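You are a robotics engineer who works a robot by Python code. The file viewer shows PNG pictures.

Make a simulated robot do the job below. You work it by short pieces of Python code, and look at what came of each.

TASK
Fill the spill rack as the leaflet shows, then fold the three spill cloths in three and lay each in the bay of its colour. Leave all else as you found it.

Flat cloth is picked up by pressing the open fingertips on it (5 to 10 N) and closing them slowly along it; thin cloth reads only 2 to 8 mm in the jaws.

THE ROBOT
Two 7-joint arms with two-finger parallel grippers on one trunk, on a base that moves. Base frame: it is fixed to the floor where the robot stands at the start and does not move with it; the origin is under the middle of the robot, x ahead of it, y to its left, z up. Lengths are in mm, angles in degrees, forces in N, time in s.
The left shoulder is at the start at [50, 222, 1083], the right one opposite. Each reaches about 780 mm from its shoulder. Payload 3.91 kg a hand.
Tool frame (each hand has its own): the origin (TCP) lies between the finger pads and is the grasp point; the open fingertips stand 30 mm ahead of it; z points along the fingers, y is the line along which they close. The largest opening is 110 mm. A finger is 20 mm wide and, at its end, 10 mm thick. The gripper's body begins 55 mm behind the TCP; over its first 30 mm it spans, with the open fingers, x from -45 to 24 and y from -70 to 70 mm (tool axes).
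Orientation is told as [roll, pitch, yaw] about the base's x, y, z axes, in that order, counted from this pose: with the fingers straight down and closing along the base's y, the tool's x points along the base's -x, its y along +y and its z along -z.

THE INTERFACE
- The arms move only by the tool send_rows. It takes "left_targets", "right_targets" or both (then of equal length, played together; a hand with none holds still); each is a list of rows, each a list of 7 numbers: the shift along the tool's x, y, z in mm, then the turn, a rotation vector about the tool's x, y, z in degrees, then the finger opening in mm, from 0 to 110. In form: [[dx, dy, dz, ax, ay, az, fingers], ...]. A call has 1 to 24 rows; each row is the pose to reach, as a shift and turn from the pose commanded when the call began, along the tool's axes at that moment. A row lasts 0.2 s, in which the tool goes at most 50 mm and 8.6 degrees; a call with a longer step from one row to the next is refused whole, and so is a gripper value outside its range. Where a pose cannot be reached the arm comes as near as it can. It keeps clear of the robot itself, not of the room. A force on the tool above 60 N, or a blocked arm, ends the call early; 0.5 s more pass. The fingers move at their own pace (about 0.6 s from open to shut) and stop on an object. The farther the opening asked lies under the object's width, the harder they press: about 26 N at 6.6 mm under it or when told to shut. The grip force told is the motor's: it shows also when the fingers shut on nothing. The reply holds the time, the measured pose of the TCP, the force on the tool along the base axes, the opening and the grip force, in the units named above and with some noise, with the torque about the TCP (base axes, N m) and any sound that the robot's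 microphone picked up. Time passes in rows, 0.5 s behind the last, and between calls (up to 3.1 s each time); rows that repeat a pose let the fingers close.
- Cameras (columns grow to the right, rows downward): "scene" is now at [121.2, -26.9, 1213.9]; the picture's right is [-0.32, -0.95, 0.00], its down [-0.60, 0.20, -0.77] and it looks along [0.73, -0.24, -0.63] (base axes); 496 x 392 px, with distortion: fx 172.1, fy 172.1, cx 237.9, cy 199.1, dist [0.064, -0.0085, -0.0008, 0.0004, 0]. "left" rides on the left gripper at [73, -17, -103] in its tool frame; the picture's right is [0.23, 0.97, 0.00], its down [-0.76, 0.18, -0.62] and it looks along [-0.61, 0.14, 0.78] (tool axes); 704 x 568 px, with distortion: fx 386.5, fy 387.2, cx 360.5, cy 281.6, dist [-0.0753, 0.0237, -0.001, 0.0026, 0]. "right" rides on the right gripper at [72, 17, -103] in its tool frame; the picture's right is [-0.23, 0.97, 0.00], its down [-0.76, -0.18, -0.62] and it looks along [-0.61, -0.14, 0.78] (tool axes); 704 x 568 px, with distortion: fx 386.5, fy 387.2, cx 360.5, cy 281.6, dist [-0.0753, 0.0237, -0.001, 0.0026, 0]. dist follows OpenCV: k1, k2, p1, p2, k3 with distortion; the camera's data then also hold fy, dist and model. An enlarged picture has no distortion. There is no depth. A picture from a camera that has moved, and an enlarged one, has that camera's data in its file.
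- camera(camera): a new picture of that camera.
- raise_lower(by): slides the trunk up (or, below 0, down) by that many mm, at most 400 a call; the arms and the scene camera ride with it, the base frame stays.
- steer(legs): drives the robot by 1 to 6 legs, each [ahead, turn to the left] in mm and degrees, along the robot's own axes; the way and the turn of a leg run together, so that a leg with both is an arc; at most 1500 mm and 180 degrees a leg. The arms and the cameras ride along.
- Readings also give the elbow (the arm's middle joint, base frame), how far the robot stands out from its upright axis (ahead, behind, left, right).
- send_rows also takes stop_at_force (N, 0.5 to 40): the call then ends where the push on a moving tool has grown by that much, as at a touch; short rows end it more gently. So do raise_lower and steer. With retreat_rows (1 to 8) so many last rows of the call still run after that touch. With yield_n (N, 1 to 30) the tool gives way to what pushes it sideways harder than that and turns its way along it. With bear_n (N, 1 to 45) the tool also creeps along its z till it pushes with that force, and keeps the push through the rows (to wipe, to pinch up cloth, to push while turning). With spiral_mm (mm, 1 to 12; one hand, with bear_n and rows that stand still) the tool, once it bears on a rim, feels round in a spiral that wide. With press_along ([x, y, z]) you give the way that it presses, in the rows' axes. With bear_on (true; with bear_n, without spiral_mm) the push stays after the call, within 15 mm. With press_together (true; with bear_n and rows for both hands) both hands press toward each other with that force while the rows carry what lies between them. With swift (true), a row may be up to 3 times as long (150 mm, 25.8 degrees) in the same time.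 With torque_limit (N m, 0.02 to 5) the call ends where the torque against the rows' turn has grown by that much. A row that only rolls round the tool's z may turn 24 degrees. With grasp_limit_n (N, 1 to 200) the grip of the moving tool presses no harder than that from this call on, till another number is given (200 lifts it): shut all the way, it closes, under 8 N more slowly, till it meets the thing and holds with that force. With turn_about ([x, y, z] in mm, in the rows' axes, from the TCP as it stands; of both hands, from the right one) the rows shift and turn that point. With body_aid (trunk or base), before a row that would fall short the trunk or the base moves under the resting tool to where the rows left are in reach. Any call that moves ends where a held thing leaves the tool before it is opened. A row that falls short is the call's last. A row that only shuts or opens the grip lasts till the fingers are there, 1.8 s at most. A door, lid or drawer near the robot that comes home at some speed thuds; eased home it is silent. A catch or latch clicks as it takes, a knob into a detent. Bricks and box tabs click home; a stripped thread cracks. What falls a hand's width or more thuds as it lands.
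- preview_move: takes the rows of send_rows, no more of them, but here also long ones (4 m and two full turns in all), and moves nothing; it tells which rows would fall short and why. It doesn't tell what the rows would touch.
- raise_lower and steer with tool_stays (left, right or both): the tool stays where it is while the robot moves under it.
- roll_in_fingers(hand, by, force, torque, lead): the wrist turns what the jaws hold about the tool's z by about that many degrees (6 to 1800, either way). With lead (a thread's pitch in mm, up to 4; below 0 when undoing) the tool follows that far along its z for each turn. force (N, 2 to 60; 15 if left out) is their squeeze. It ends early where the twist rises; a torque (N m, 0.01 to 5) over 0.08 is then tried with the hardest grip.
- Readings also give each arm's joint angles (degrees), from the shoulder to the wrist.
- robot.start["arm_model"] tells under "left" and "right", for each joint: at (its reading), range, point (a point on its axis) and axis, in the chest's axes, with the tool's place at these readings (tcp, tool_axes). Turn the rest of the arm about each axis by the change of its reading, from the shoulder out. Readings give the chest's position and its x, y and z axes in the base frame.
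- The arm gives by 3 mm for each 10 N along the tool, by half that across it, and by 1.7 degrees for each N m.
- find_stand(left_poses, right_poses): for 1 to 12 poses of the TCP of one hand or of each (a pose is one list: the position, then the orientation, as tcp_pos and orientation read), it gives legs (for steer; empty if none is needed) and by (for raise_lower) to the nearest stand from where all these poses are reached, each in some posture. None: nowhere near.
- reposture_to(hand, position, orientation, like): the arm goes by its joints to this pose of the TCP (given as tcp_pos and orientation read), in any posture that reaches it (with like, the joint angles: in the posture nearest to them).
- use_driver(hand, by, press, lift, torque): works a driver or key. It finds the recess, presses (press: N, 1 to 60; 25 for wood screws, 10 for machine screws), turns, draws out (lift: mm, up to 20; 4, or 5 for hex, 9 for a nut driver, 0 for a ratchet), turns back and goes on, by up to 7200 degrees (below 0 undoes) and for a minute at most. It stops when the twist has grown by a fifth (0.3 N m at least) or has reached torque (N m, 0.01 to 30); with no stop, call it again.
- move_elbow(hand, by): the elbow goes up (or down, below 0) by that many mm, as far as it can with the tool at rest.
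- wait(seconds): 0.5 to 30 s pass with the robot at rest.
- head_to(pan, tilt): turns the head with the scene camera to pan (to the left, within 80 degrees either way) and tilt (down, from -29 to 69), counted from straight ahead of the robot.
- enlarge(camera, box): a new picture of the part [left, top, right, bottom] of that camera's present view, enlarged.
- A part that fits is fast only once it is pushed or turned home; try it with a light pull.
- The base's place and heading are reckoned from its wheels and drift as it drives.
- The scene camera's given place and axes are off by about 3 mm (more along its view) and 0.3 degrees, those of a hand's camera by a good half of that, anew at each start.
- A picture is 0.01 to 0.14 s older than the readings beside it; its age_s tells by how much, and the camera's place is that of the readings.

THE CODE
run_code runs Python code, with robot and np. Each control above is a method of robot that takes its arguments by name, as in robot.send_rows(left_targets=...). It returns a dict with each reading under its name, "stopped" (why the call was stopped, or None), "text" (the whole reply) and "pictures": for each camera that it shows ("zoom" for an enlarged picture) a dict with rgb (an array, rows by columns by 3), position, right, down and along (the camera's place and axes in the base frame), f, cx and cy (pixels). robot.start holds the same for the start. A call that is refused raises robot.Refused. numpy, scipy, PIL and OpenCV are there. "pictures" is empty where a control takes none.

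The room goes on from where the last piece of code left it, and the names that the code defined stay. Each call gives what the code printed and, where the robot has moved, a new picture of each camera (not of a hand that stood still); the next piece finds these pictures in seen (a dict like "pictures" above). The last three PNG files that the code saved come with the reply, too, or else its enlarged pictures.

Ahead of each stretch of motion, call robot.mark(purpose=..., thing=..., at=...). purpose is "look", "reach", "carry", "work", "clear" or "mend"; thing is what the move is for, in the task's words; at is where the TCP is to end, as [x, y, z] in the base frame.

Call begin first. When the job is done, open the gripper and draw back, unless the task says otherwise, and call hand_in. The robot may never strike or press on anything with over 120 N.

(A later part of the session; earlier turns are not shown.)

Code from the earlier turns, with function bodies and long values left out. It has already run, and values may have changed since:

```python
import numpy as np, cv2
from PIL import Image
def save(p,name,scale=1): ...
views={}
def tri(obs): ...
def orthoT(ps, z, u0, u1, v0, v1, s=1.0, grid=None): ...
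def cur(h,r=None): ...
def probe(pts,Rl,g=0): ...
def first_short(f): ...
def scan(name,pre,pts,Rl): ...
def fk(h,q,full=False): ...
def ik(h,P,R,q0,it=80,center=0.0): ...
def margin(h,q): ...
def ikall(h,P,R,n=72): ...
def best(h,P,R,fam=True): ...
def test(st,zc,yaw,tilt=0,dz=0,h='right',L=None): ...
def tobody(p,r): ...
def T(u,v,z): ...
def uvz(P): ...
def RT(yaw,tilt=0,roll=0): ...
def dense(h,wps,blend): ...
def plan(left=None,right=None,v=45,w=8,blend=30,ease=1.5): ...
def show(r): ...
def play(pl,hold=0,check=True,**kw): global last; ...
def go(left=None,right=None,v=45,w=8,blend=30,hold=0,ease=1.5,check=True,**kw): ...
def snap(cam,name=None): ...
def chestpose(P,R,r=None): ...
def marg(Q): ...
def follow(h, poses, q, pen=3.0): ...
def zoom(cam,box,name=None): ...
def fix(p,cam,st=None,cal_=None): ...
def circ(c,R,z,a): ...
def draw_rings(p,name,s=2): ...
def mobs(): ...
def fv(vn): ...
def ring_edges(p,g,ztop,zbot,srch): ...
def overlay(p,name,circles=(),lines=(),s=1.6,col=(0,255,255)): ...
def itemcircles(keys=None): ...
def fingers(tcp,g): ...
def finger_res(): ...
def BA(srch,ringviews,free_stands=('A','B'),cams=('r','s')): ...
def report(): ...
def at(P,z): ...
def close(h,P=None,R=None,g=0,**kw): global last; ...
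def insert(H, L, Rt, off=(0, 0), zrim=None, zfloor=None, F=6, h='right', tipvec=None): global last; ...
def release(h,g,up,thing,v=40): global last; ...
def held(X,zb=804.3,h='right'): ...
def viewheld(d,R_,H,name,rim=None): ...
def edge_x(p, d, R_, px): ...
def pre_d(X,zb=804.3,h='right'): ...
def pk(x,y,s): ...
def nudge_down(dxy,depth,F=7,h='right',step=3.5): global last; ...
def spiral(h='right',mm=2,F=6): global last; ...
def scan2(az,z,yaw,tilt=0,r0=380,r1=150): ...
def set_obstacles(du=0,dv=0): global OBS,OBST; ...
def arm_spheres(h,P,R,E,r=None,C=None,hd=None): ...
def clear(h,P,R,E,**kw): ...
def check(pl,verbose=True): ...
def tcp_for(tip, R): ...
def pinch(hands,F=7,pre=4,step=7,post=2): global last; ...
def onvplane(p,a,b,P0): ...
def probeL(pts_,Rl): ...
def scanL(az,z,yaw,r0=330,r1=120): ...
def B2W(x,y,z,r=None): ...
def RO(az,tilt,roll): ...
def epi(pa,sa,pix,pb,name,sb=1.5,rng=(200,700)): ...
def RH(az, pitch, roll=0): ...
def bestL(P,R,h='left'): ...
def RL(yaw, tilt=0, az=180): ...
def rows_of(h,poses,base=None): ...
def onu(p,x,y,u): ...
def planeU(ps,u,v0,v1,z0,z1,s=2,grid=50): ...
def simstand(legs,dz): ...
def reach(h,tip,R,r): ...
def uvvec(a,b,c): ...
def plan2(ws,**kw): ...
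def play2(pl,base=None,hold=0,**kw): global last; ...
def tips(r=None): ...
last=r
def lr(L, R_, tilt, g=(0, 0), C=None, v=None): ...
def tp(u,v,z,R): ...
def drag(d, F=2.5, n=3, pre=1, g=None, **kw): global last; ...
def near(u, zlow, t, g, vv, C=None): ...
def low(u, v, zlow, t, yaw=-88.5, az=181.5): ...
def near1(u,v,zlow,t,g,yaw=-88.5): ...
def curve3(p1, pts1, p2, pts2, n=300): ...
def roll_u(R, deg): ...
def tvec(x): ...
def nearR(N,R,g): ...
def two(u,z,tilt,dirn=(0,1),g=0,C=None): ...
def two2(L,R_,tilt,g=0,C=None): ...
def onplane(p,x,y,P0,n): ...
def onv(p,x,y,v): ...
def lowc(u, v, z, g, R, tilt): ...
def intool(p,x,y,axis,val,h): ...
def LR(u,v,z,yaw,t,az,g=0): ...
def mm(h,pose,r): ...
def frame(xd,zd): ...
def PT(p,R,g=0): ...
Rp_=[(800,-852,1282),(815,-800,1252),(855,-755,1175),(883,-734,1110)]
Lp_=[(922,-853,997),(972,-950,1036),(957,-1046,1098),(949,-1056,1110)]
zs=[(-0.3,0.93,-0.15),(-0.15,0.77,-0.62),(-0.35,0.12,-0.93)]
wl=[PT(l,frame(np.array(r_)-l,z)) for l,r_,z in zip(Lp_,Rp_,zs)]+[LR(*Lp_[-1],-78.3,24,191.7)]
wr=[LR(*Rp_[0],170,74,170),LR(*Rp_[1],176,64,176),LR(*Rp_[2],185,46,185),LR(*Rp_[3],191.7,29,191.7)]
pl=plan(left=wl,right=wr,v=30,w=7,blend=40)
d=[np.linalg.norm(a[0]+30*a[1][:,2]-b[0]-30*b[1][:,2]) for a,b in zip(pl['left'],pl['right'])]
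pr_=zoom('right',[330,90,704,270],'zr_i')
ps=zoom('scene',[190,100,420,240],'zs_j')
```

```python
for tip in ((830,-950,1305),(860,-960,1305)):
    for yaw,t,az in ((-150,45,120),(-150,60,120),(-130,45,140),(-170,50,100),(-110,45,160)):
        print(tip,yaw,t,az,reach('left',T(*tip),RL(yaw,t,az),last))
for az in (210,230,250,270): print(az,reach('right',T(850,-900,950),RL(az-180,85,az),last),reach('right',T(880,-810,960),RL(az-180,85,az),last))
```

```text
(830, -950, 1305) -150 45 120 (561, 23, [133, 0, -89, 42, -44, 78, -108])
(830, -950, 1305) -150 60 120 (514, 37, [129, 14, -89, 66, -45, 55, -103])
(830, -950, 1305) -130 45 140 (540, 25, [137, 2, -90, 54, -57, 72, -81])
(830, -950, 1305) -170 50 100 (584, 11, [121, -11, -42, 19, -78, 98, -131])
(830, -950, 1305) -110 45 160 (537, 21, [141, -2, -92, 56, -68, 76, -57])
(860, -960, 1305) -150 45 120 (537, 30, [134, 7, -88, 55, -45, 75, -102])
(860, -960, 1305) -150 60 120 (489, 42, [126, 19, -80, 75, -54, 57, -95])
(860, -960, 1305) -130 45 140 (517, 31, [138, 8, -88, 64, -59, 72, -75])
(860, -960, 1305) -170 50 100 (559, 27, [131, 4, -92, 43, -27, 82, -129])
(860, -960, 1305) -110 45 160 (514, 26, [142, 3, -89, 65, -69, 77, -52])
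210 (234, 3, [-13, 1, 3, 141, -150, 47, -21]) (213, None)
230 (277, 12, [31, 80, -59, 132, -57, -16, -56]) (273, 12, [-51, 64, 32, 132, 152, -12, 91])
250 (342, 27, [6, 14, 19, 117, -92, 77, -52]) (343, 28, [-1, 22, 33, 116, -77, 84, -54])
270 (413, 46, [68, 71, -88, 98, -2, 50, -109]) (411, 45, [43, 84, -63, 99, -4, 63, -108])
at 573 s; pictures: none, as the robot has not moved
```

```python
wl=[LR(890,-1020,1230,-108,42,162),LR(803,-960,1305,-140,58,130)]
wr=[LR(872,-790,1035,135,48,222),LR(835,-885,1002,72,76,252)]
pl=plan(left=wl,right=wr,v=32,w=8,blend=50); print(check(pl))
d=[np.linalg.norm(a[0]+30*a[1][:,2]-b[0]-30*b[1][:,2]) for a,b in zip(pl['left'],pl['right'])]; print(np.round(d))
robot.mark(purpose='mend',thing='grey cloth',at=wl[-1][0].tolist())
r=play2(pl); print(tips(),last['left_joint angles'],last['right_joint angles'])
ps=zoom('scene',[190,0,400,240],'zs_j'); save(ps,'c.png',1.8)
```

```text
left rows 21 clear (259, 'bays', 'upper') row 20 margin 18 end q [113.0, 6.0, -57.0, 62.0, -87.0, 73.0, -86.0] elbow [ 1062.2 -1267.5  1229.6]
right rows 21 clear (128, 'leaflet', 'wrist') row 21 margin 11 end q [20.0, 71.0, -18.0, 116.0, -54.0, 38.0, -52.0] elbow [1122.9 -502.9 1009.9]
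{'left': 259, 'right': 128}
[324. 315. 306. 300. 296. 293. 292. 291. 292. 292. 292. 292. 292. 293.
 294. 295. 298. 302. 306. 311. 314.]
t577.4 | L [816.7, -979.1, 1319.2] ori [-58.0, -0.1, -139.9] F [0.3, 1.1, -6.4] g 2.1/26N | R [842.0, -856.7, 1011.4] ori [0.6, 76.7, 72.3] F [-0.3, -1.6, 5.9] g 2.5/23N  ["left joints allow a turn about the tool's z of: [80.0, -260.0]", "right joints allow a turn about the tool's z of: [270.0, -90.0]", 'stops so far: 1']
{'left': [800.3, -959.6, 1303.3], 'right': [832.8, -884.5, 1004.5]} [116.3, 7.3, -62.9, 62.2, -81.2, 69.7, -86.4] [106.9, 80.7, -117.8, 115.1, -9.8, 25.7, -88.3]
at 578 s; pictures: scene, right, left, c.png
```

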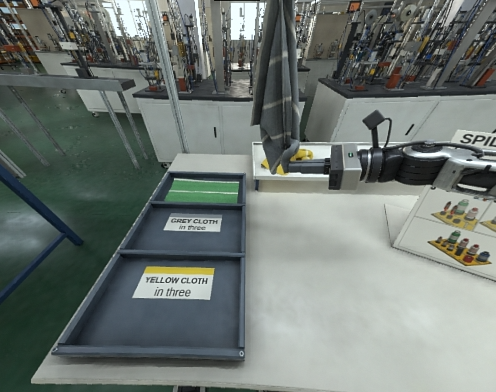

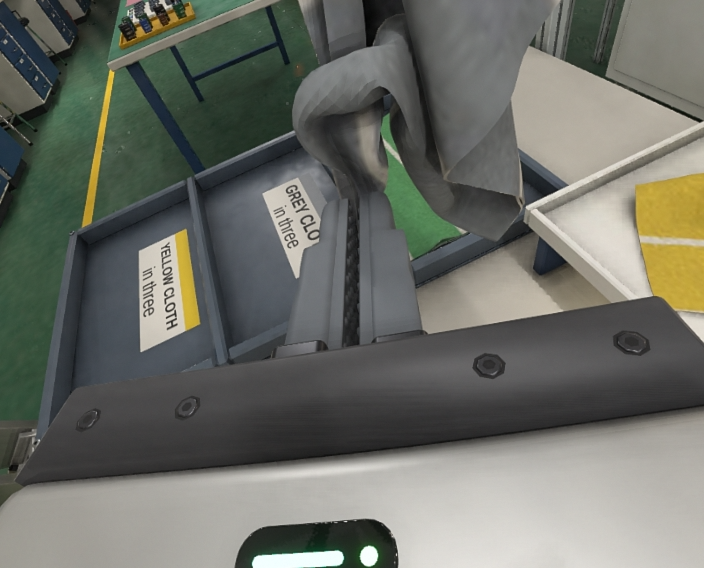

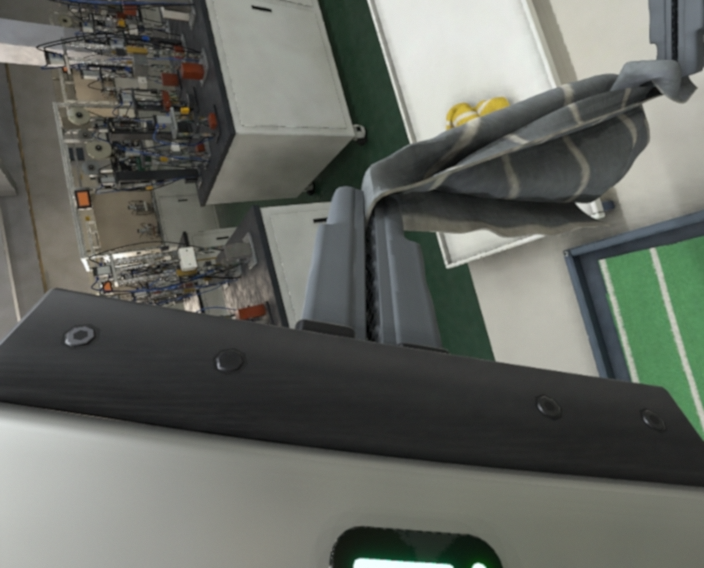

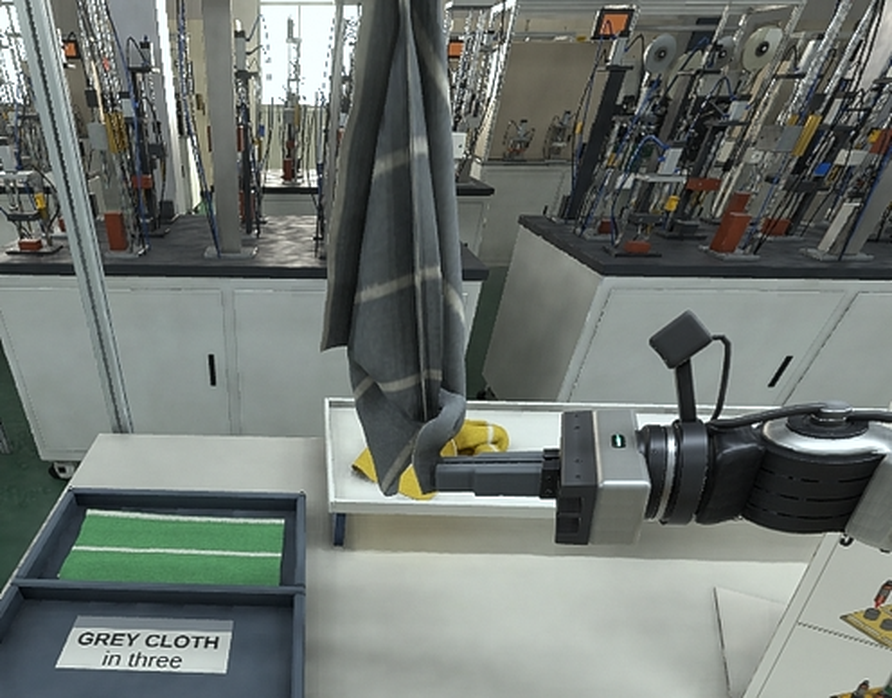

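```python
PR,RRh=cur('right')
w_=LR(862,-790,985,70,82,250,44)
pl=plan(right=[(PR-20*RRh[:,2],RRh,40),w_],v=28,w=7,blend=10)
pl['right']=[(PR,RRh,25)]+[(p[0],p[1],max(p[2],36)) for p in pl['right']]
print(check(pl))
robot.mark(purpose='clear',thing='grey cloth',at=w_[0].tolist())
r=play2(pl); print(tips())
```

```text
right rows 7 clear (80, 'leaflet', 'wrist') row 7 margin 22 end q [9.0, 103.0, -36.0, 113.0, 23.0, 44.0, -125.0] elbow [1164.5 -480.2 1158.1]
{'right': 80}
t581.2 | L [818.0, -978.5, 1320.0] ori [-58.2, 0.0, -139.7] F [1.1, -0.3, -0.5] g 2.1/26N | R [871.5, -761.4, 986.4] ori [-0.9, 81.1, 69.4] F [0.1, 0.6, 0.0] g 43.6/0N  ["right joints allow a turn about the tool's z of: [280.0, -80.0]", 'stops so far: 1']
{'left': [801.5, -959.1, 1304.2], 'right': [861.5, -789.3, 981.8]}
at 581 s; pictures: scene, right
```

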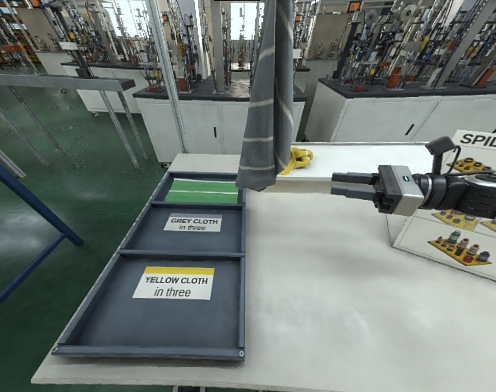

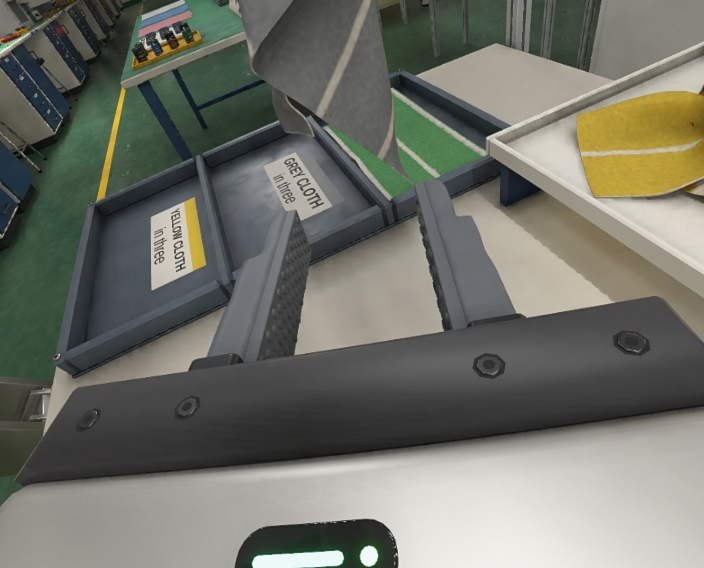

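```python
ps=zoom('scene',[190,0,400,240],'zs_j'); save(ps,'a.png',1.8)
pr_=snap('right','r_y4'); save(pr_,'b.png'); pl_=snap('left','l_y4'); save(pl_,'c.png')
```

```text
at 585 s; pictures: a.png, b.png, c.png
```

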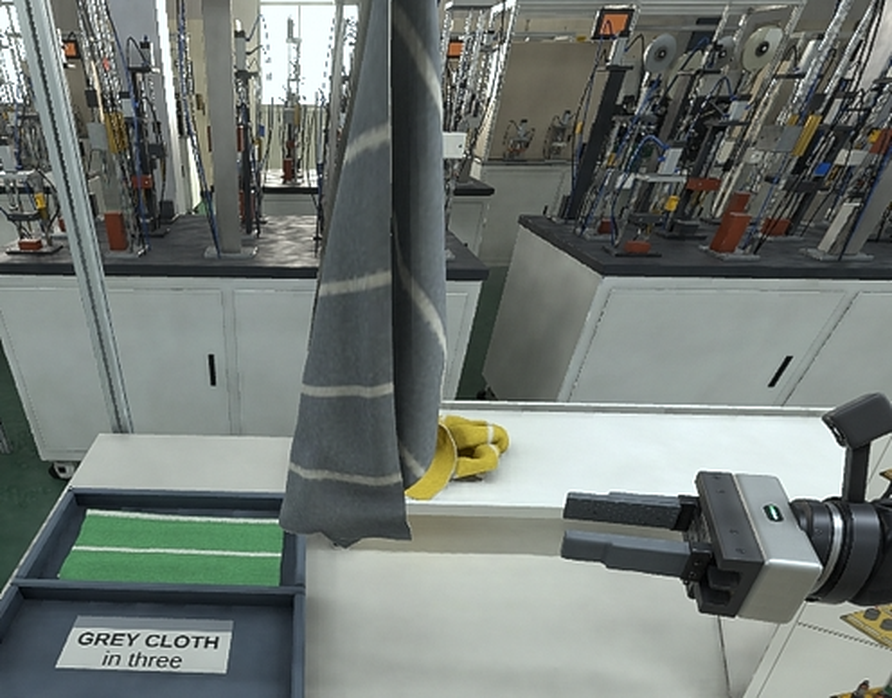

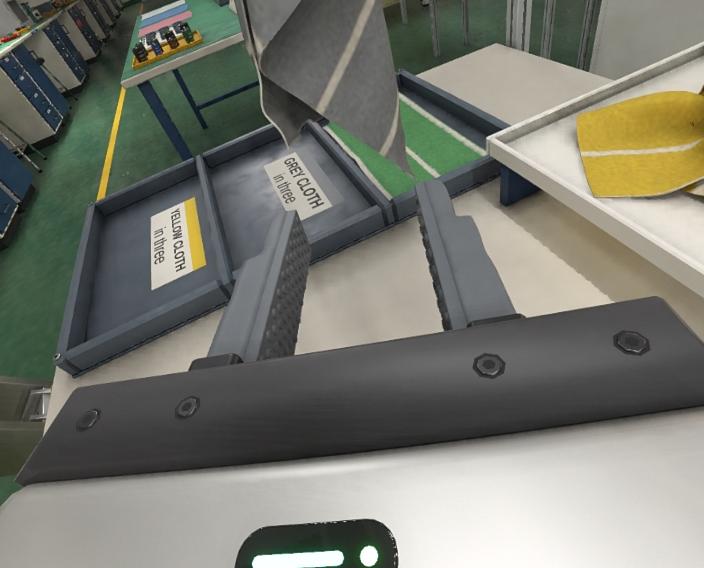

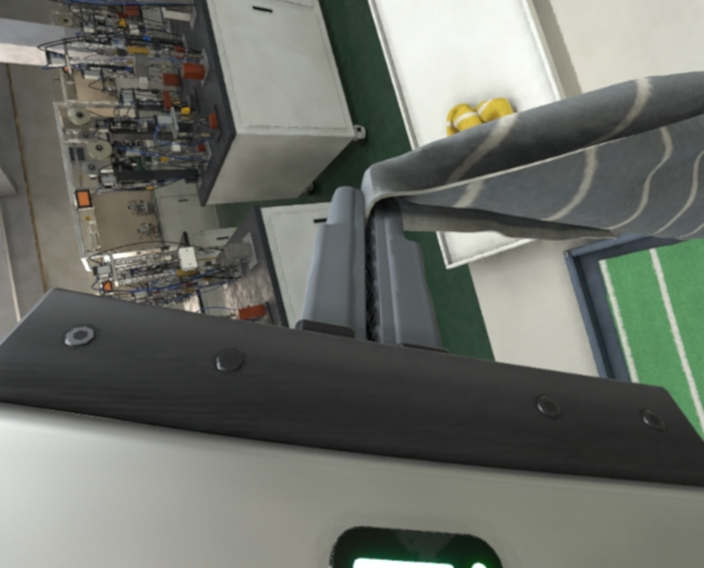

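```python
ps=zoom('scene',[225,135,305,205],'zs_i'); pr_=zoom('right',[210,0,430,190],'zr_i'); save(ps,'a.png',1.6); save(pr_,'b.png')
```

```text
at 585 s; pictures: a.png, b.png
```

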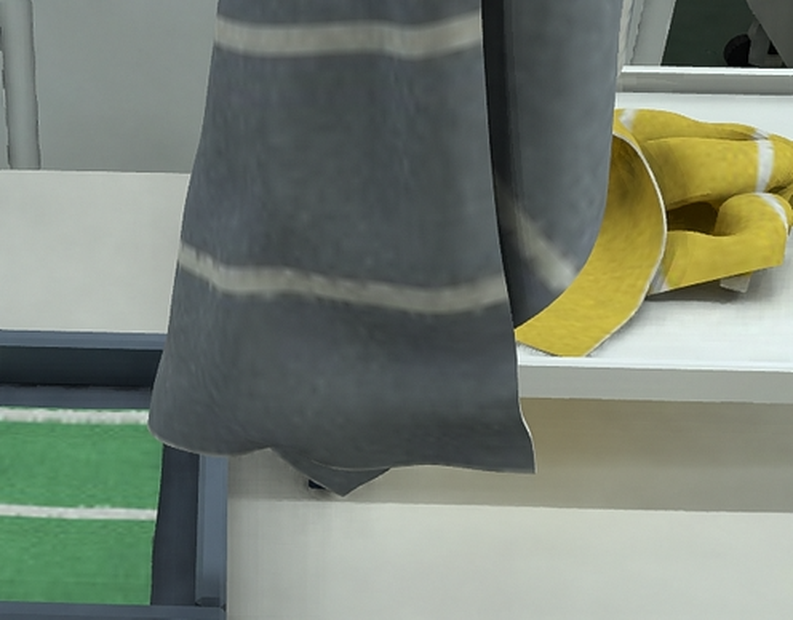

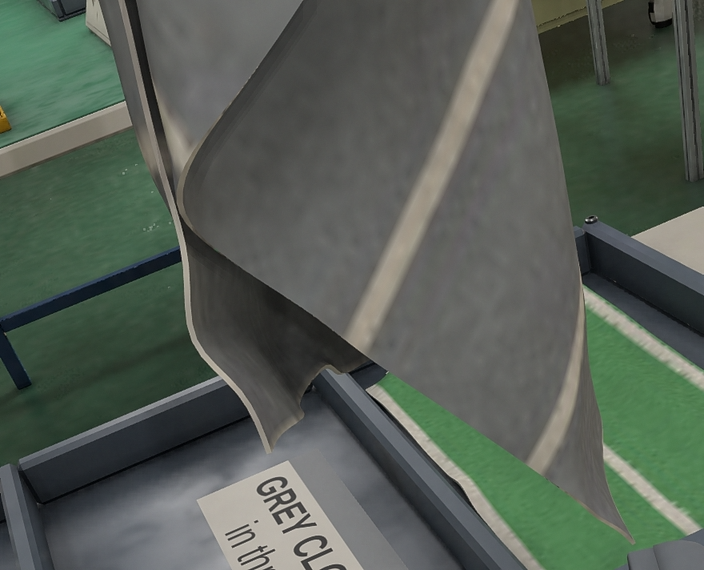

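```python
S=fix(views['zs_i'],'s'); Rr_=fix(views['zr_i'],'r')
X,e=tri([(S,*pk(535,473,1.6)),(Rr_,269,452)]); print('c1',uvz(X),e)
for x in curve3(S,[pk(*q,1.6) for q in [(533,440),(521,400),(517,350),(508,290),(495,200),(484,40)]],Rr_,[(269,452),(245,400),(192,338),(186,260),(165,180),(140,80),(128,0)]): print(x)
print('hem')
for x in curve3(S,[pk(*q,1.6) for q in [(490,471),(440,466),(390,466),(340,469)]],Rr_,[(269,452),(280,435),(303,415),(302,395),(322,368),(345,372)]): print(x)
X,e=tri([(S,*pk(345,495,1.6)),(Rr_,633,541)]); print('c2',uvz(X),e)
for q in ((183,200),(205,140),(305,0),(360,350)): print(q,[uvz(onplane(Rr_,*q,T(0,v,0),uvvec(0,1,0)))[[0,2]].round().tolist() for v in (-940,-920,-900)])
```

```text
c1 [ 870.8 -903.1  966.4] [0.7, 0.7]
([870.7, -905.1, 976.4], 0.1, 29)
([875.5, -911.4, 992.7], 0.0, 89)
([870.8, -913.9, 1004.8], 0.0, 134)
([868.1, -918.3, 1020.5], 0.0, 195)
([863.0, -924.3, 1042.3], 0.0, 289)
([855.1, -929.2, 1059.9], 17.2, 299)
hem
([867.8, -914.2, 963.1], 0.0, 22)
([862.1, -927.0, 959.6], 0.0, 75)
([857.1, -940.1, 954.9], 0.0, 111)
([854.3, -953.8, 950.8], 0.0, 135)
c2 [ 772.6 -944.1  875.8] [1.0, 1.0]
(183, 200) [[865.0, 1008.0], [866.0, 1013.0], [868.0, 1018.0]]
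(205, 140) [[856.0, 1017.0], [858.0, 1021.0], [861.0, 1026.0]]
(305, 0) [[827.0, 1033.0], [832.0, 1036.0], [836.0, 1040.0]]
(360, 350) [[838.0, 965.0], [841.0, 973.0], [845.0, 981.0]]
at 585 s; pictures: none, as the robot has not moved
```

```python
az=250; tl=76
wr=[LR(884,-868,986,az-180,tl,az,32),LR(866,-921,973,az-180,tl,az,28)]
pl=plan(right=wr,v=22,w=6,blend=20); print(check(pl))
robot.mark(purpose='reach',thing='grey cloth',at=wr[-1][0].tolist())
pl['right']+= [(wr[-1][0],wr[-1][1],14),(wr[-1][0],wr[-1][1],0),(wr[-1][0],wr[-1][1],0)]
r=play2(pl); print(tips(),last['right_joint angles'])
ps=zoom('scene',[225,135,305,205],'zs_i'); save(ps,'a.png',1.6)
```

```text
right rows 8 clear (86, 'leaflet', 'wrist') row 1 margin 18 end q [88.0, 81.0, -104.0, 125.0, -16.0, 12.0, -86.0] elbow [1106.  -494.8 1093.5]
{'right': 86}
t587.7 | L [818.0, -978.6, 1320.0] ori [-58.2, 0.0, -139.7] F [-1.3, 0.3, -0.7] g 2.1/26N | R [877.1, -894.0, 981.2] ori [-0.4, 76.1, 69.7] F [-0.5, 0.9, 0.0] g 1.8/26N  ["right joints allow a turn about the tool's z of: [300.0, -130.0]", 'stops so far: 1']
{'left': [801.5, -959.2, 1304.2], 'right': [867.2, -921.4, 974.0]} [95.2, 79.7, -112.5, 124.7, -7.3, 12.1, -95.0]
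at 589 s; pictures: scene, right, a.png
```

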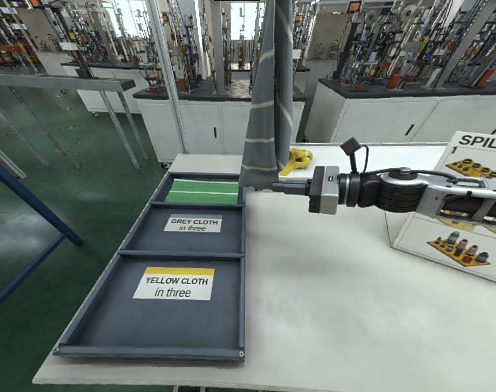

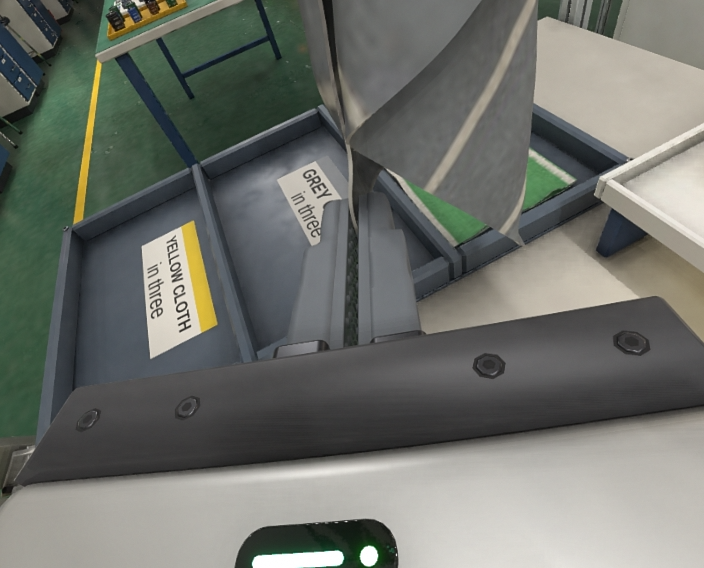

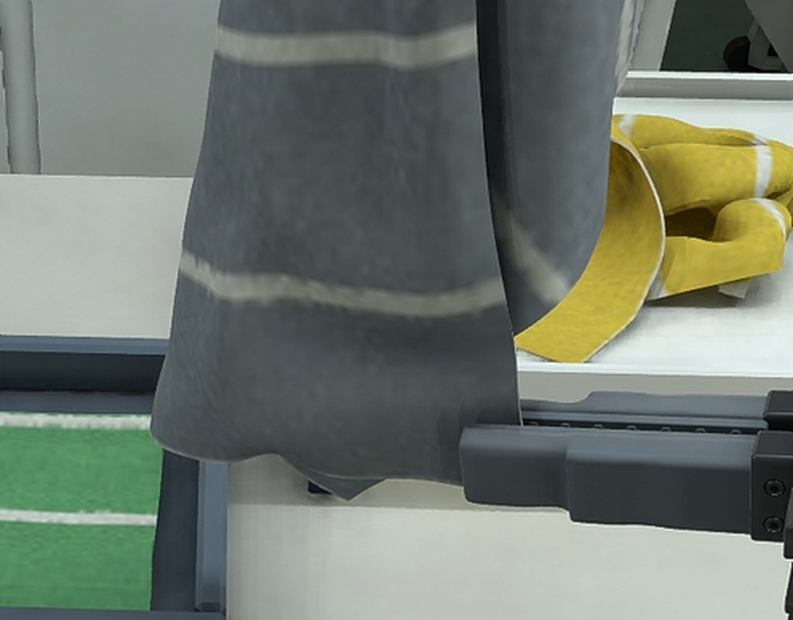

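```python
Lp_=[(798,-970,1278),(796,-981,1190),(795,-985,1100)]
Rp_=[(852,-765,1040),(812,-655,1095),(795,-628,1100)]
wl=[LR(*Lp_[0],-118,50,152),LR(*Lp_[1],-98,40,172),LR(*Lp_[2],-90,35,180)]
wr=[PT(Rp_[0],frame(np.array(Lp_[0])-Rp_[0],(-0.4,-0.65,-0.6))),PT(Rp_[1],frame(np.array(Lp_[1])-Rp_[1],(-0.55,-0.2,-0.8))),LR(*Rp_[2],90,35,180)]
pl=plan(left=wl,right=wr,v=30,w=7,blend=50); print(check(pl))
d=[np.linalg.norm(a[0]+30*a[1][:,2]-b[0]-30*b[1][:,2]) for a,b in zip(pl['left'],pl['right'])]; print(np.round(d))
robot.mark(purpose='work',thing='grey cloth',at=wr[-1][0].tolist())
r=play2(pl); print(tips(),last['left_joint angles'],last['right_joint angles'])
```

```text
left rows 15 clear (260, 'bays', 'upper') row 15 margin 23 end q [114.0, -0.0, -86.0, 75.0, -100.0, 85.0, -25.0] elbow [ 1052.9 -1235.8  1224.4]
right rows 15 clear (133, 'leaflet', 'body') row 8 margin 7 end q [82.0, 81.0, -45.0, 106.0, -101.0, 97.0, -58.0] elbow [1110.3 -493.2 1108.8]
{'left': 260, 'right': 133}
[333. 323. 316. 313. 311. 311. 312. 313. 316. 323. 330. 338. 345. 352.
 357.]
t592.1 | L [813.4, -986.6, 1126.4] ori [-34.9, -0.1, -90.4] F [0.5, 0.0, 1.3] g 2.1/26N | R [811.2, -629.1, 1124.1] ori [35.1, -0.2, 90.0] F [-0.3, -0.5, 0.5] g 1.8/26N  ["left joints allow a turn about the tool's z of: [140.0, -200.0]", "right joints allow a turn about the tool's z of: [220.0, -110.0]", 'stops so far: 1']
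{'left': [796.2, -986.5, 1101.8], 'right': [794.0, -629.1, 1099.6]} [115.5, 0.5, -88.1, 75.1, -97.1, 83.0, -25.7] [135.3, 82.7, -104.2, 106.2, -95.9, 89.0, -56.9]
at 592 s; pictures: scene, right, left
```

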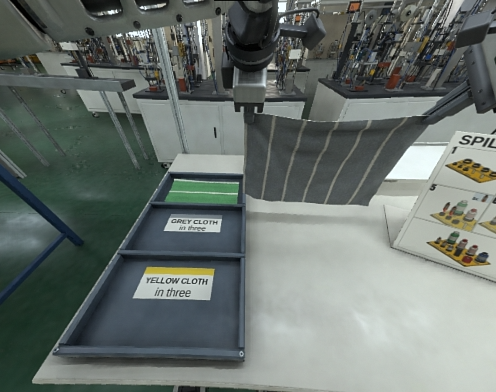

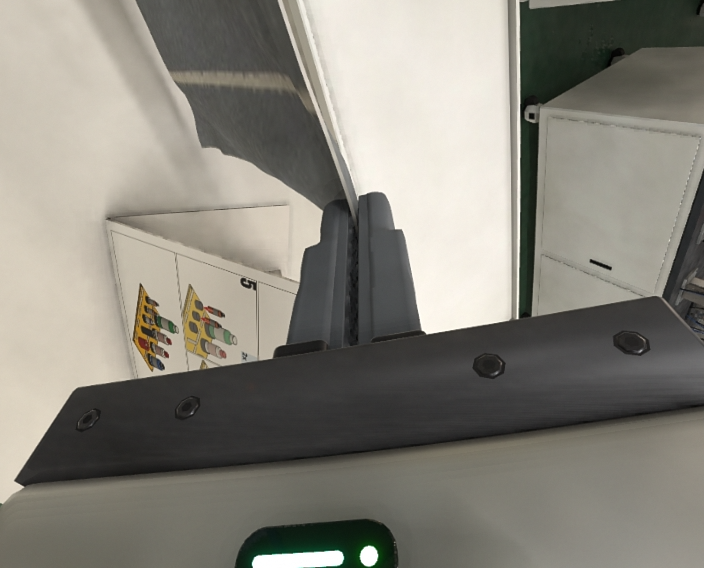

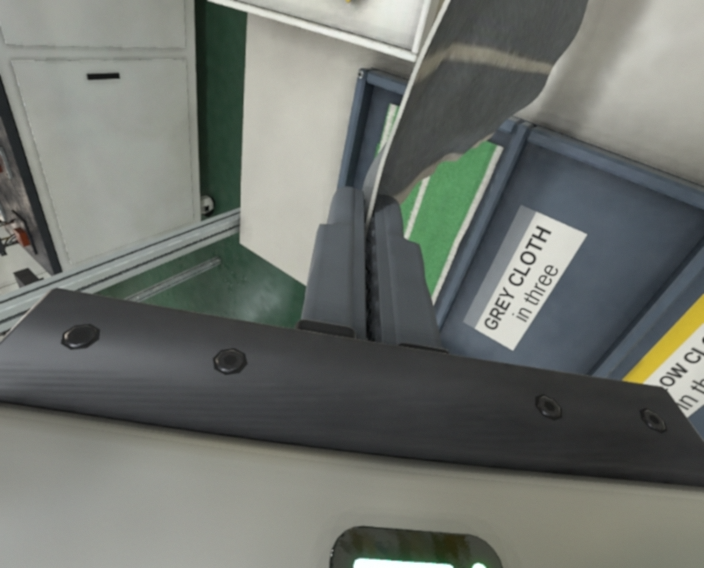

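```python
ps=zoom('scene',[235,95,445,225],'zs_j')
im=planeU(fix(ps,'s'),790,-1020,-580,830,1140,2,20); Image.fromarray(im).save('a.png')
r_=simstand([[-90,-11.7]],0)
for u,z,t in ((795,1100,35),(795,1045,35),(910,935,30),(1030,822,28),(1030,822,20),(1030,822,12)):
    print(u,z,t,mm('left',LR(u,-985,z,-90,t,180),r_),mm('right',LR(u,-625,z,90,t,180),r_))
```

```text
795 1100 35 (519, 31, -34) (491, 41, -65)
795 1045 35 (503, 34, -30) (474, 45, -62)
910 935 30 (401, 41, -2) (365, 33, -47)
1030 822 28 (320, 22, 15) (274, 12, -38)
1030 822 20 (337, 26, 10) (294, 16, -41)
1030 822 12 (359, 32, 6) (319, 22, -45)
at 595 s; pictures: a.png
```

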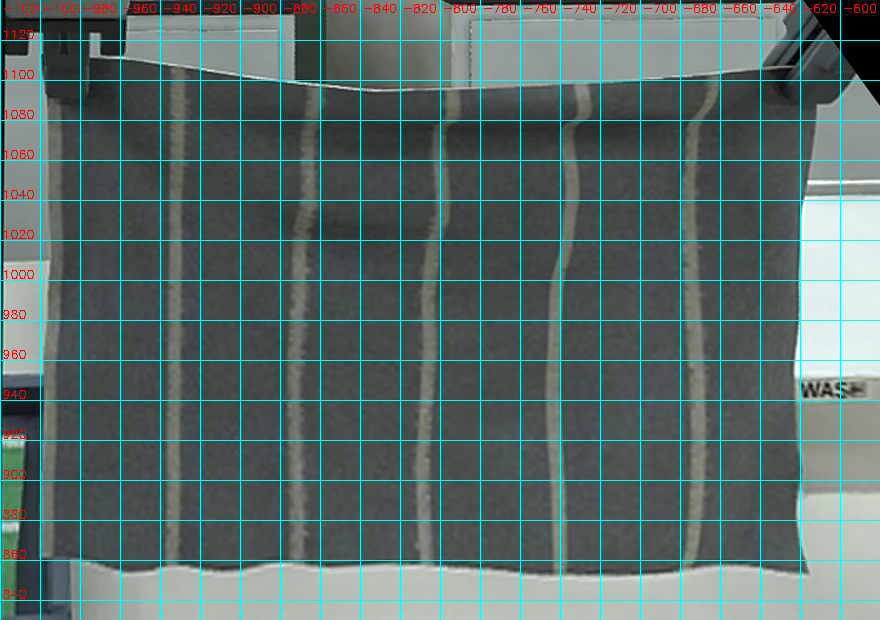

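```python
robot.mark(purpose='carry',thing='grey cloth',at=cur('right')[0].tolist())
r=robot.steer(legs=[[-90,-11.7]],tool_stays='both'); last=r; show(r); print(tips(),uvz(r['chest position']),r['robot x, y, heading'],last['left_joint angles'],last['right_joint angles'])
```

```text
t597.5 | L [811.5, -989.4, 1126.8] ori [-35.0, -0.2, -90.2] F [1.0, -0.1, -0.8] g 2.1/26N | R [808.0, -629.0, 1123.7] ori [35.1, 0.3, 89.9] F [-0.1, 0.7, 0.2] g 1.8/26N  ['stops so far: 1']
{'left': [794.3, -989.5, 1102.2], 'right': [790.7, -629.1, 1099.2]} [1414.9 -963.4 1101.7] [1120.5, -1292.8, 165.4] [112.9, 8.7, -91.4, 63.3, -99.2, 81.8, -35.0] [121.0, 48.6, -105.3, 73.6, -87.4, 71.6, -64.8]
at 598 s; pictures: scene, right
```

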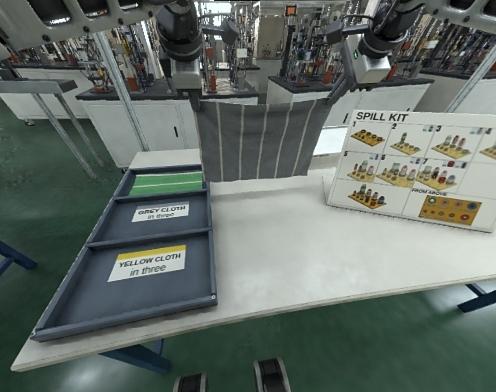

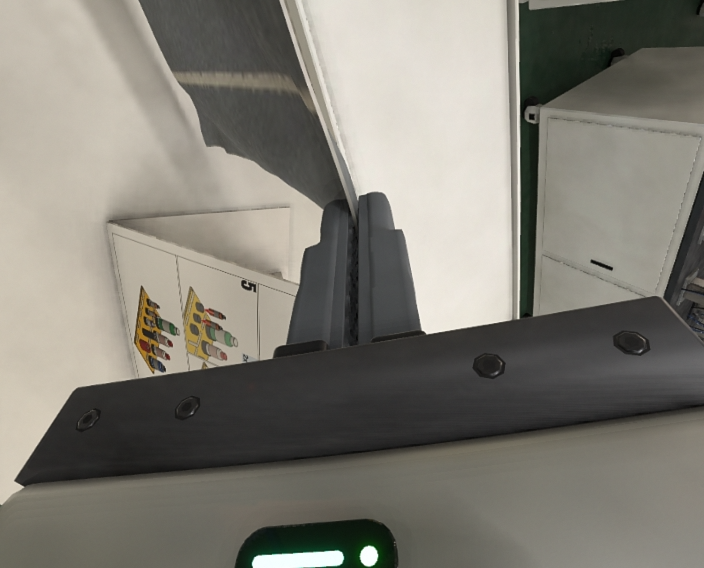

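```python
p1=zoom('scene',[20,140,330,380],'zs_new')
im=orthoT([fix(p1,'s')],832,580,1200,-1340,-900,1.4,50); Image.fromarray(im).save('a.png')
im=orthoT([fix(views['s_y2'],'s')],832,580,1200,-1340,-900,1.4,50); Image.fromarray(im).save('b.png')
def pair(u,z,t,vl=-966,vr=-605,g=0,zl=None): return {'left':LR(u,vl,z+2 if zl is None else zl,-90,t,180,g),'right':LR(u,vr,z,90,t,180,g)}
ws=[pair(797,1062,35),pair(799,1044,35),pair(825,1028,33),pair(905,950,28),pair(1000,853,22),pair(1024,828,20,zl=834)]
pl=plan2(ws,v=24,w=5,blend=14); print(check(pl))
```

```text
left rows 17 clear (50, 'bays', 'body') row 17 margin 30 end q [91.0, 15.0, -103.0, 114.0, -114.0, 82.0, 13.0] elbow [ 1073.7 -1246.8  1102.9]
right rows 17 clear (97, 'leaflet', 'body') row 4 margin 3 end q [129.0, 86.0, -144.0, 125.0, -112.0, 61.0, -46.0] elbow [1328.1 -445.4 1108.8]
{'left': 50, 'right': 97}
at 598 s; pictures: a.png, b.png
```

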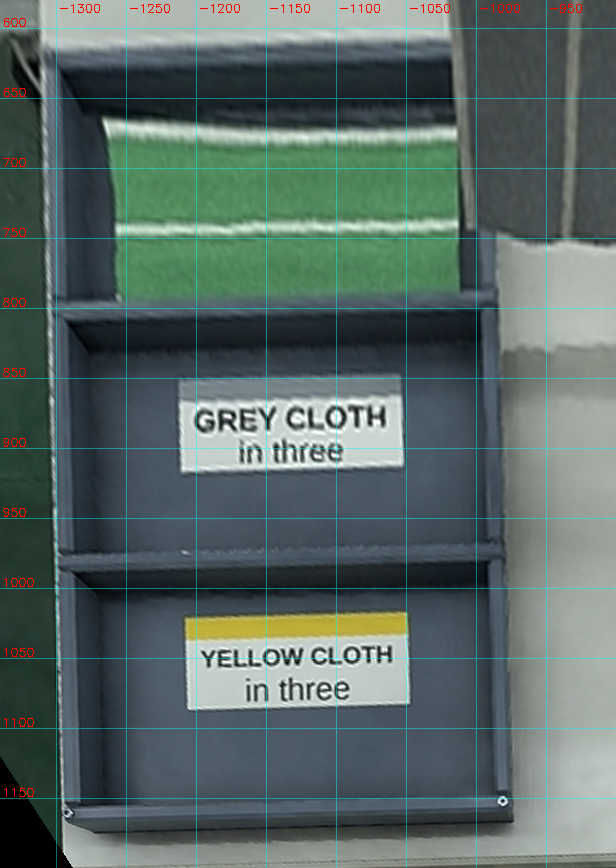

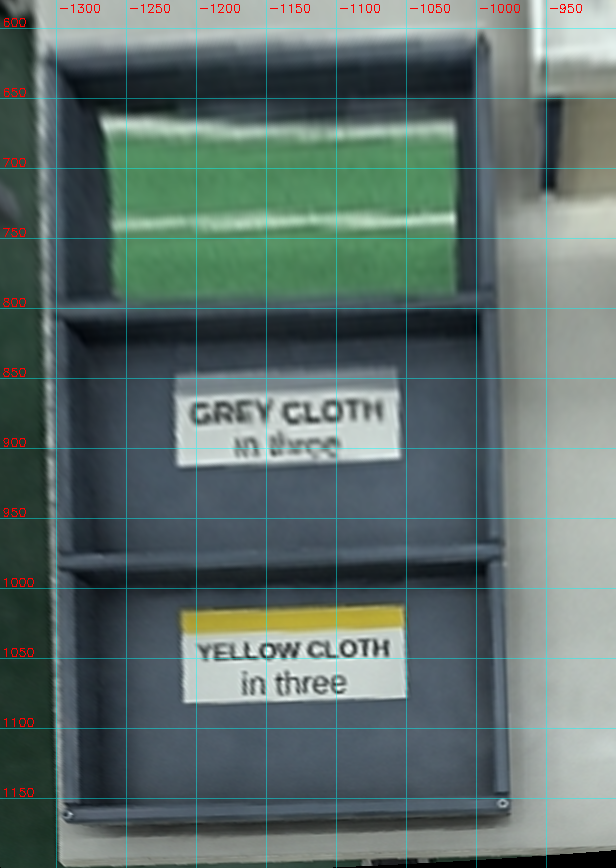

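```python
robot.mark(purpose='carry',thing='grey cloth',at=ws[-1]['right'][0].tolist())
r=play2(pl); print(tips(),last['right_joint angles'])
a=pair(1027,831,20,g=20,zl=837); b=pair(1042,852,19,g=26,zl=858); c=pair(1046,885,17,g=34,zl=890)
pl={h:[a[h],(0.5*(a[h][0]+b[h][0]),a[h][1],24),b[h],(0.4*b[h][0]+0.6*c[h][0],c[h][1],30),c[h]] for h in a}
robot.mark(purpose='clear',thing='grey cloth',at=c['right'][0].tolist())
r=play2(pl); print(tips(),last['right_joint angles'])
p1=zoom('scene',[170,150,400,300],'zs_flat'); save(p1,'b.png',1.6)
im=orthoT([fix(p1,'s')],803,760,1100,-1020,-560,1.9,20); Image.fromarray(im).save('a.png')
```

```text
t601.9 | L [1033.2, -965.5, 861.8] ori [-20.0, 0.0, -89.8] F [0.1, 0.2, 0.4] g 2.1/26N | R [1035.1, -604.2, 856.6] ori [19.8, -0.2, 90.0] F [0.9, -1.1, 0.6] g 1.8/26N  ["left joints allow a turn about the tool's z of: [190.0, -180.0]", "right joints allow a turn about the tool's z of: [210.0, -120.0]", 'stops so far: 1']
{'left': [1023.0, -965.5, 833.6], 'right': [1024.9, -604.1, 828.4]} [106.0, 87.3, -121.2, 125.2, -112.4, 62.3, -46.3]
t603.6 | L [1055.5, -966.5, 920.0] ori [-17.1, -0.2, -90.3] F [0.2, -0.5, 0.1] g 33.9/0N | R [1055.5, -604.3, 914.0] ori [17.2, 0.3, 89.9] F [0.1, 0.1, 0.8] g 33.7/0N  ["left joints allow a turn about the tool's z of: [180.0, -170.0]", "right joints allow a turn about the tool's z of: [220.0, -120.0]", 'stops so far: 1']
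{'left': [1046.7, -966.6, 891.3], 'right': [1046.6, -604.5, 885.3]} [111.2, 91.4, -112.6, 129.2, -101.9, 75.8, -50.5]
at 604 s; pictures: scene, right, left, b.png, a.png
```

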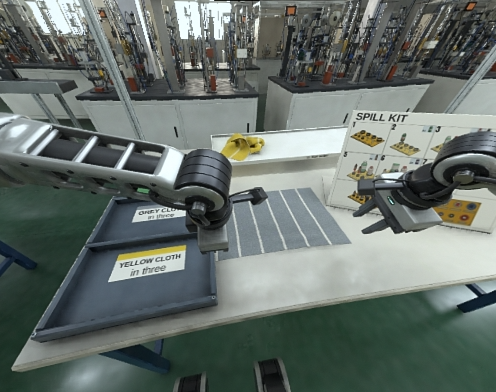

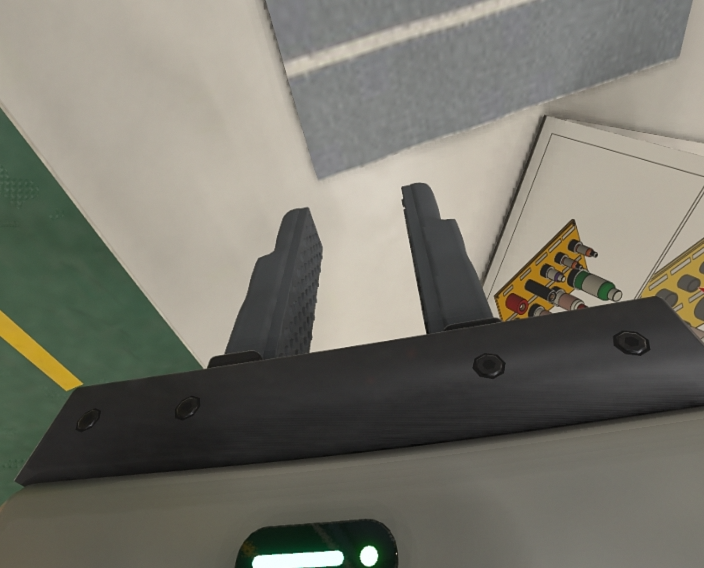

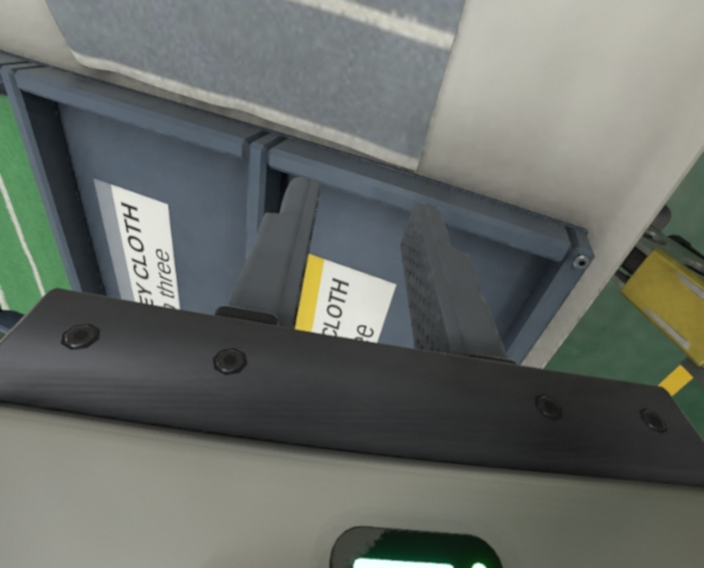

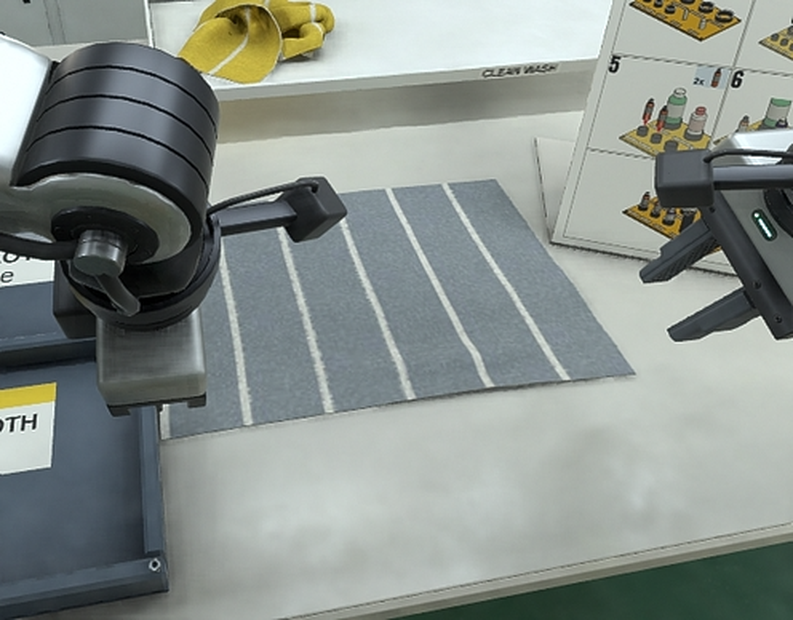

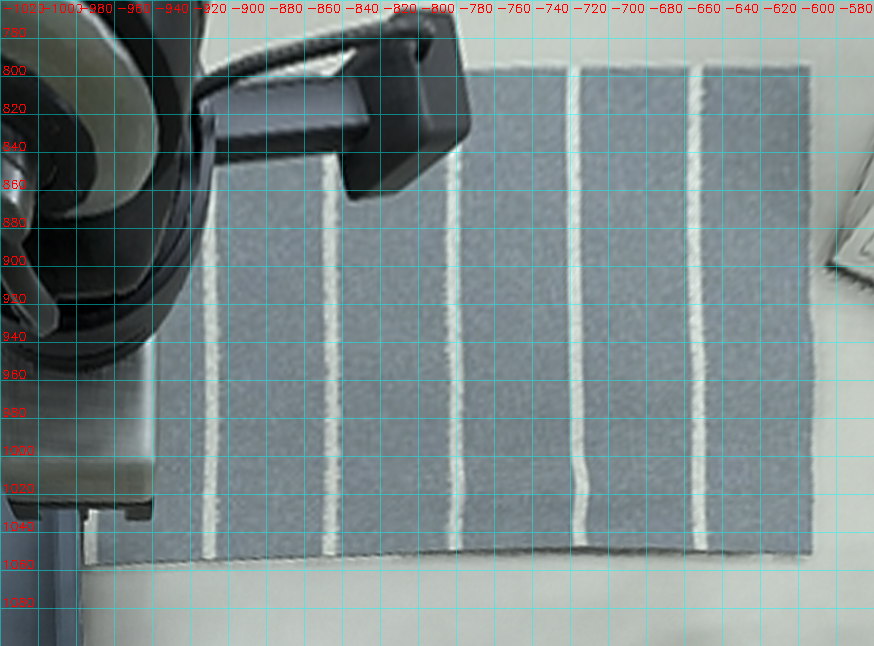

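```python
wl=[LR(1050,-950,893,-75,14,180,34),LR(1048,-900,885,-40,7,180,34),LR(1041,-850,842,0,0,180,34)]
wr=[LR(950,-680,900,112,15,180,34),LR(840,-790,890,150,10,180,34),LR(806,-850,842,180,5,180,34)]
pl=plan(left=wl,right=wr,v=36,w=8,blend=40); print(check(pl))
print(robot.preview_move(left_targets=rows_of('left',pl['left']),right_targets=rows_of('right',pl['right']))['text'])
cam=lambda p,s:p[0]+p[1]@[73,s*17,-103]
print(np.round([np.linalg.norm(cam(a,-1)-cam(b,1)) for a,b in zip(pl['left'],pl['right'])]))
```

```text
left rows 15 clear (108, 'bays', 'body') row 15 margin 17 end q [85.0, -6.0, -92.0, 82.0, -95.0, 88.0, 88.0] elbow [ 1072.4 -1136.6  1076.1]
right rows 15 clear (108, 'shelf', 'body') row 15 margin 15 end q [93.0, 11.0, -109.0, 48.0, -78.0, 74.0, -144.0] elbow [1068.2 -703.2 1113.6]
{'left': 108, 'right': 108}
every row is in reach
[204. 180. 159. 137. 119. 103.  91.  85.  83.  79.  76.  74.  74.  76.
  78.]
at 604 s; pictures: scene
```

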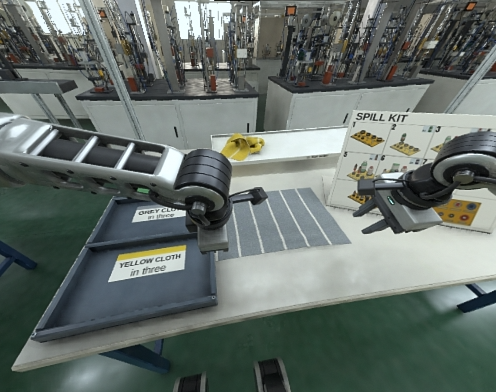

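```python
wr[-1]=LR(806,-850,842,180,3,180,34)
pl=plan(left=wl,right=wr,v=36,w=8,blend=40); print(check(pl))
robot.mark(purpose='reach',thing='grey cloth',at=LR(806,-850,803,180,3,180,34)[0].tolist())
r=play2(pl); print(tips(),last['left_joint angles'],last['right_joint angles'])
pr_=snap('right','r_p'); pl_=snap('left','l_p')
Image.fromarray(orthoT([fix(pr_,'r')],803,760,920,-990,-740,3.2,20)).save('a.png')
Image.fromarray(orthoT([fix(pl_,'l')],803,930,1090,-990,-740,3.2,20)).save('b.png')
```

```text
left rows 15 clear (108, 'bays', 'body') row 15 margin 17 end q [85.0, -6.0, -92.0, 82.0, -95.0, 88.0, 88.0] elbow [ 1072.4 -1136.6  1076.1]
right rows 15 clear (104, 'shelf', 'body') row 15 margin 15 end q [93.0, 9.0, -109.0, 44.0, -76.0, 77.0, -147.0] elbow [1067.  -713.  1110.2]
{'left': 108, 'right': 104}
t607.0 | L [1039.9, -849.4, 870.9] ori [0.2, -0.4, 0.2] F [0.6, 0.5, 0.3] g 33.9/0N | R [807.5, -851.6, 870.1] ori [0.0, -2.8, -179.9] F [0.0, -0.2, 0.5] g 33.7/0N  ["left joints allow a turn about the tool's z of: [260.0, -80.0]", "right joints allow a turn about the tool's z of: [320.0, -20.0]", 'stops so far: 1']
{'left': [1040.1, -849.3, 840.9], 'right': [806.1, -851.6, 840.1]} [86.7, -5.9, -94.1, 81.5, -92.3, 85.7, 87.6] [91.0, 9.4, -104.9, 43.3, -80.0, 78.4, -146.8]
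at 607 s; pictures: scene, right, left, a.png, b.png
```

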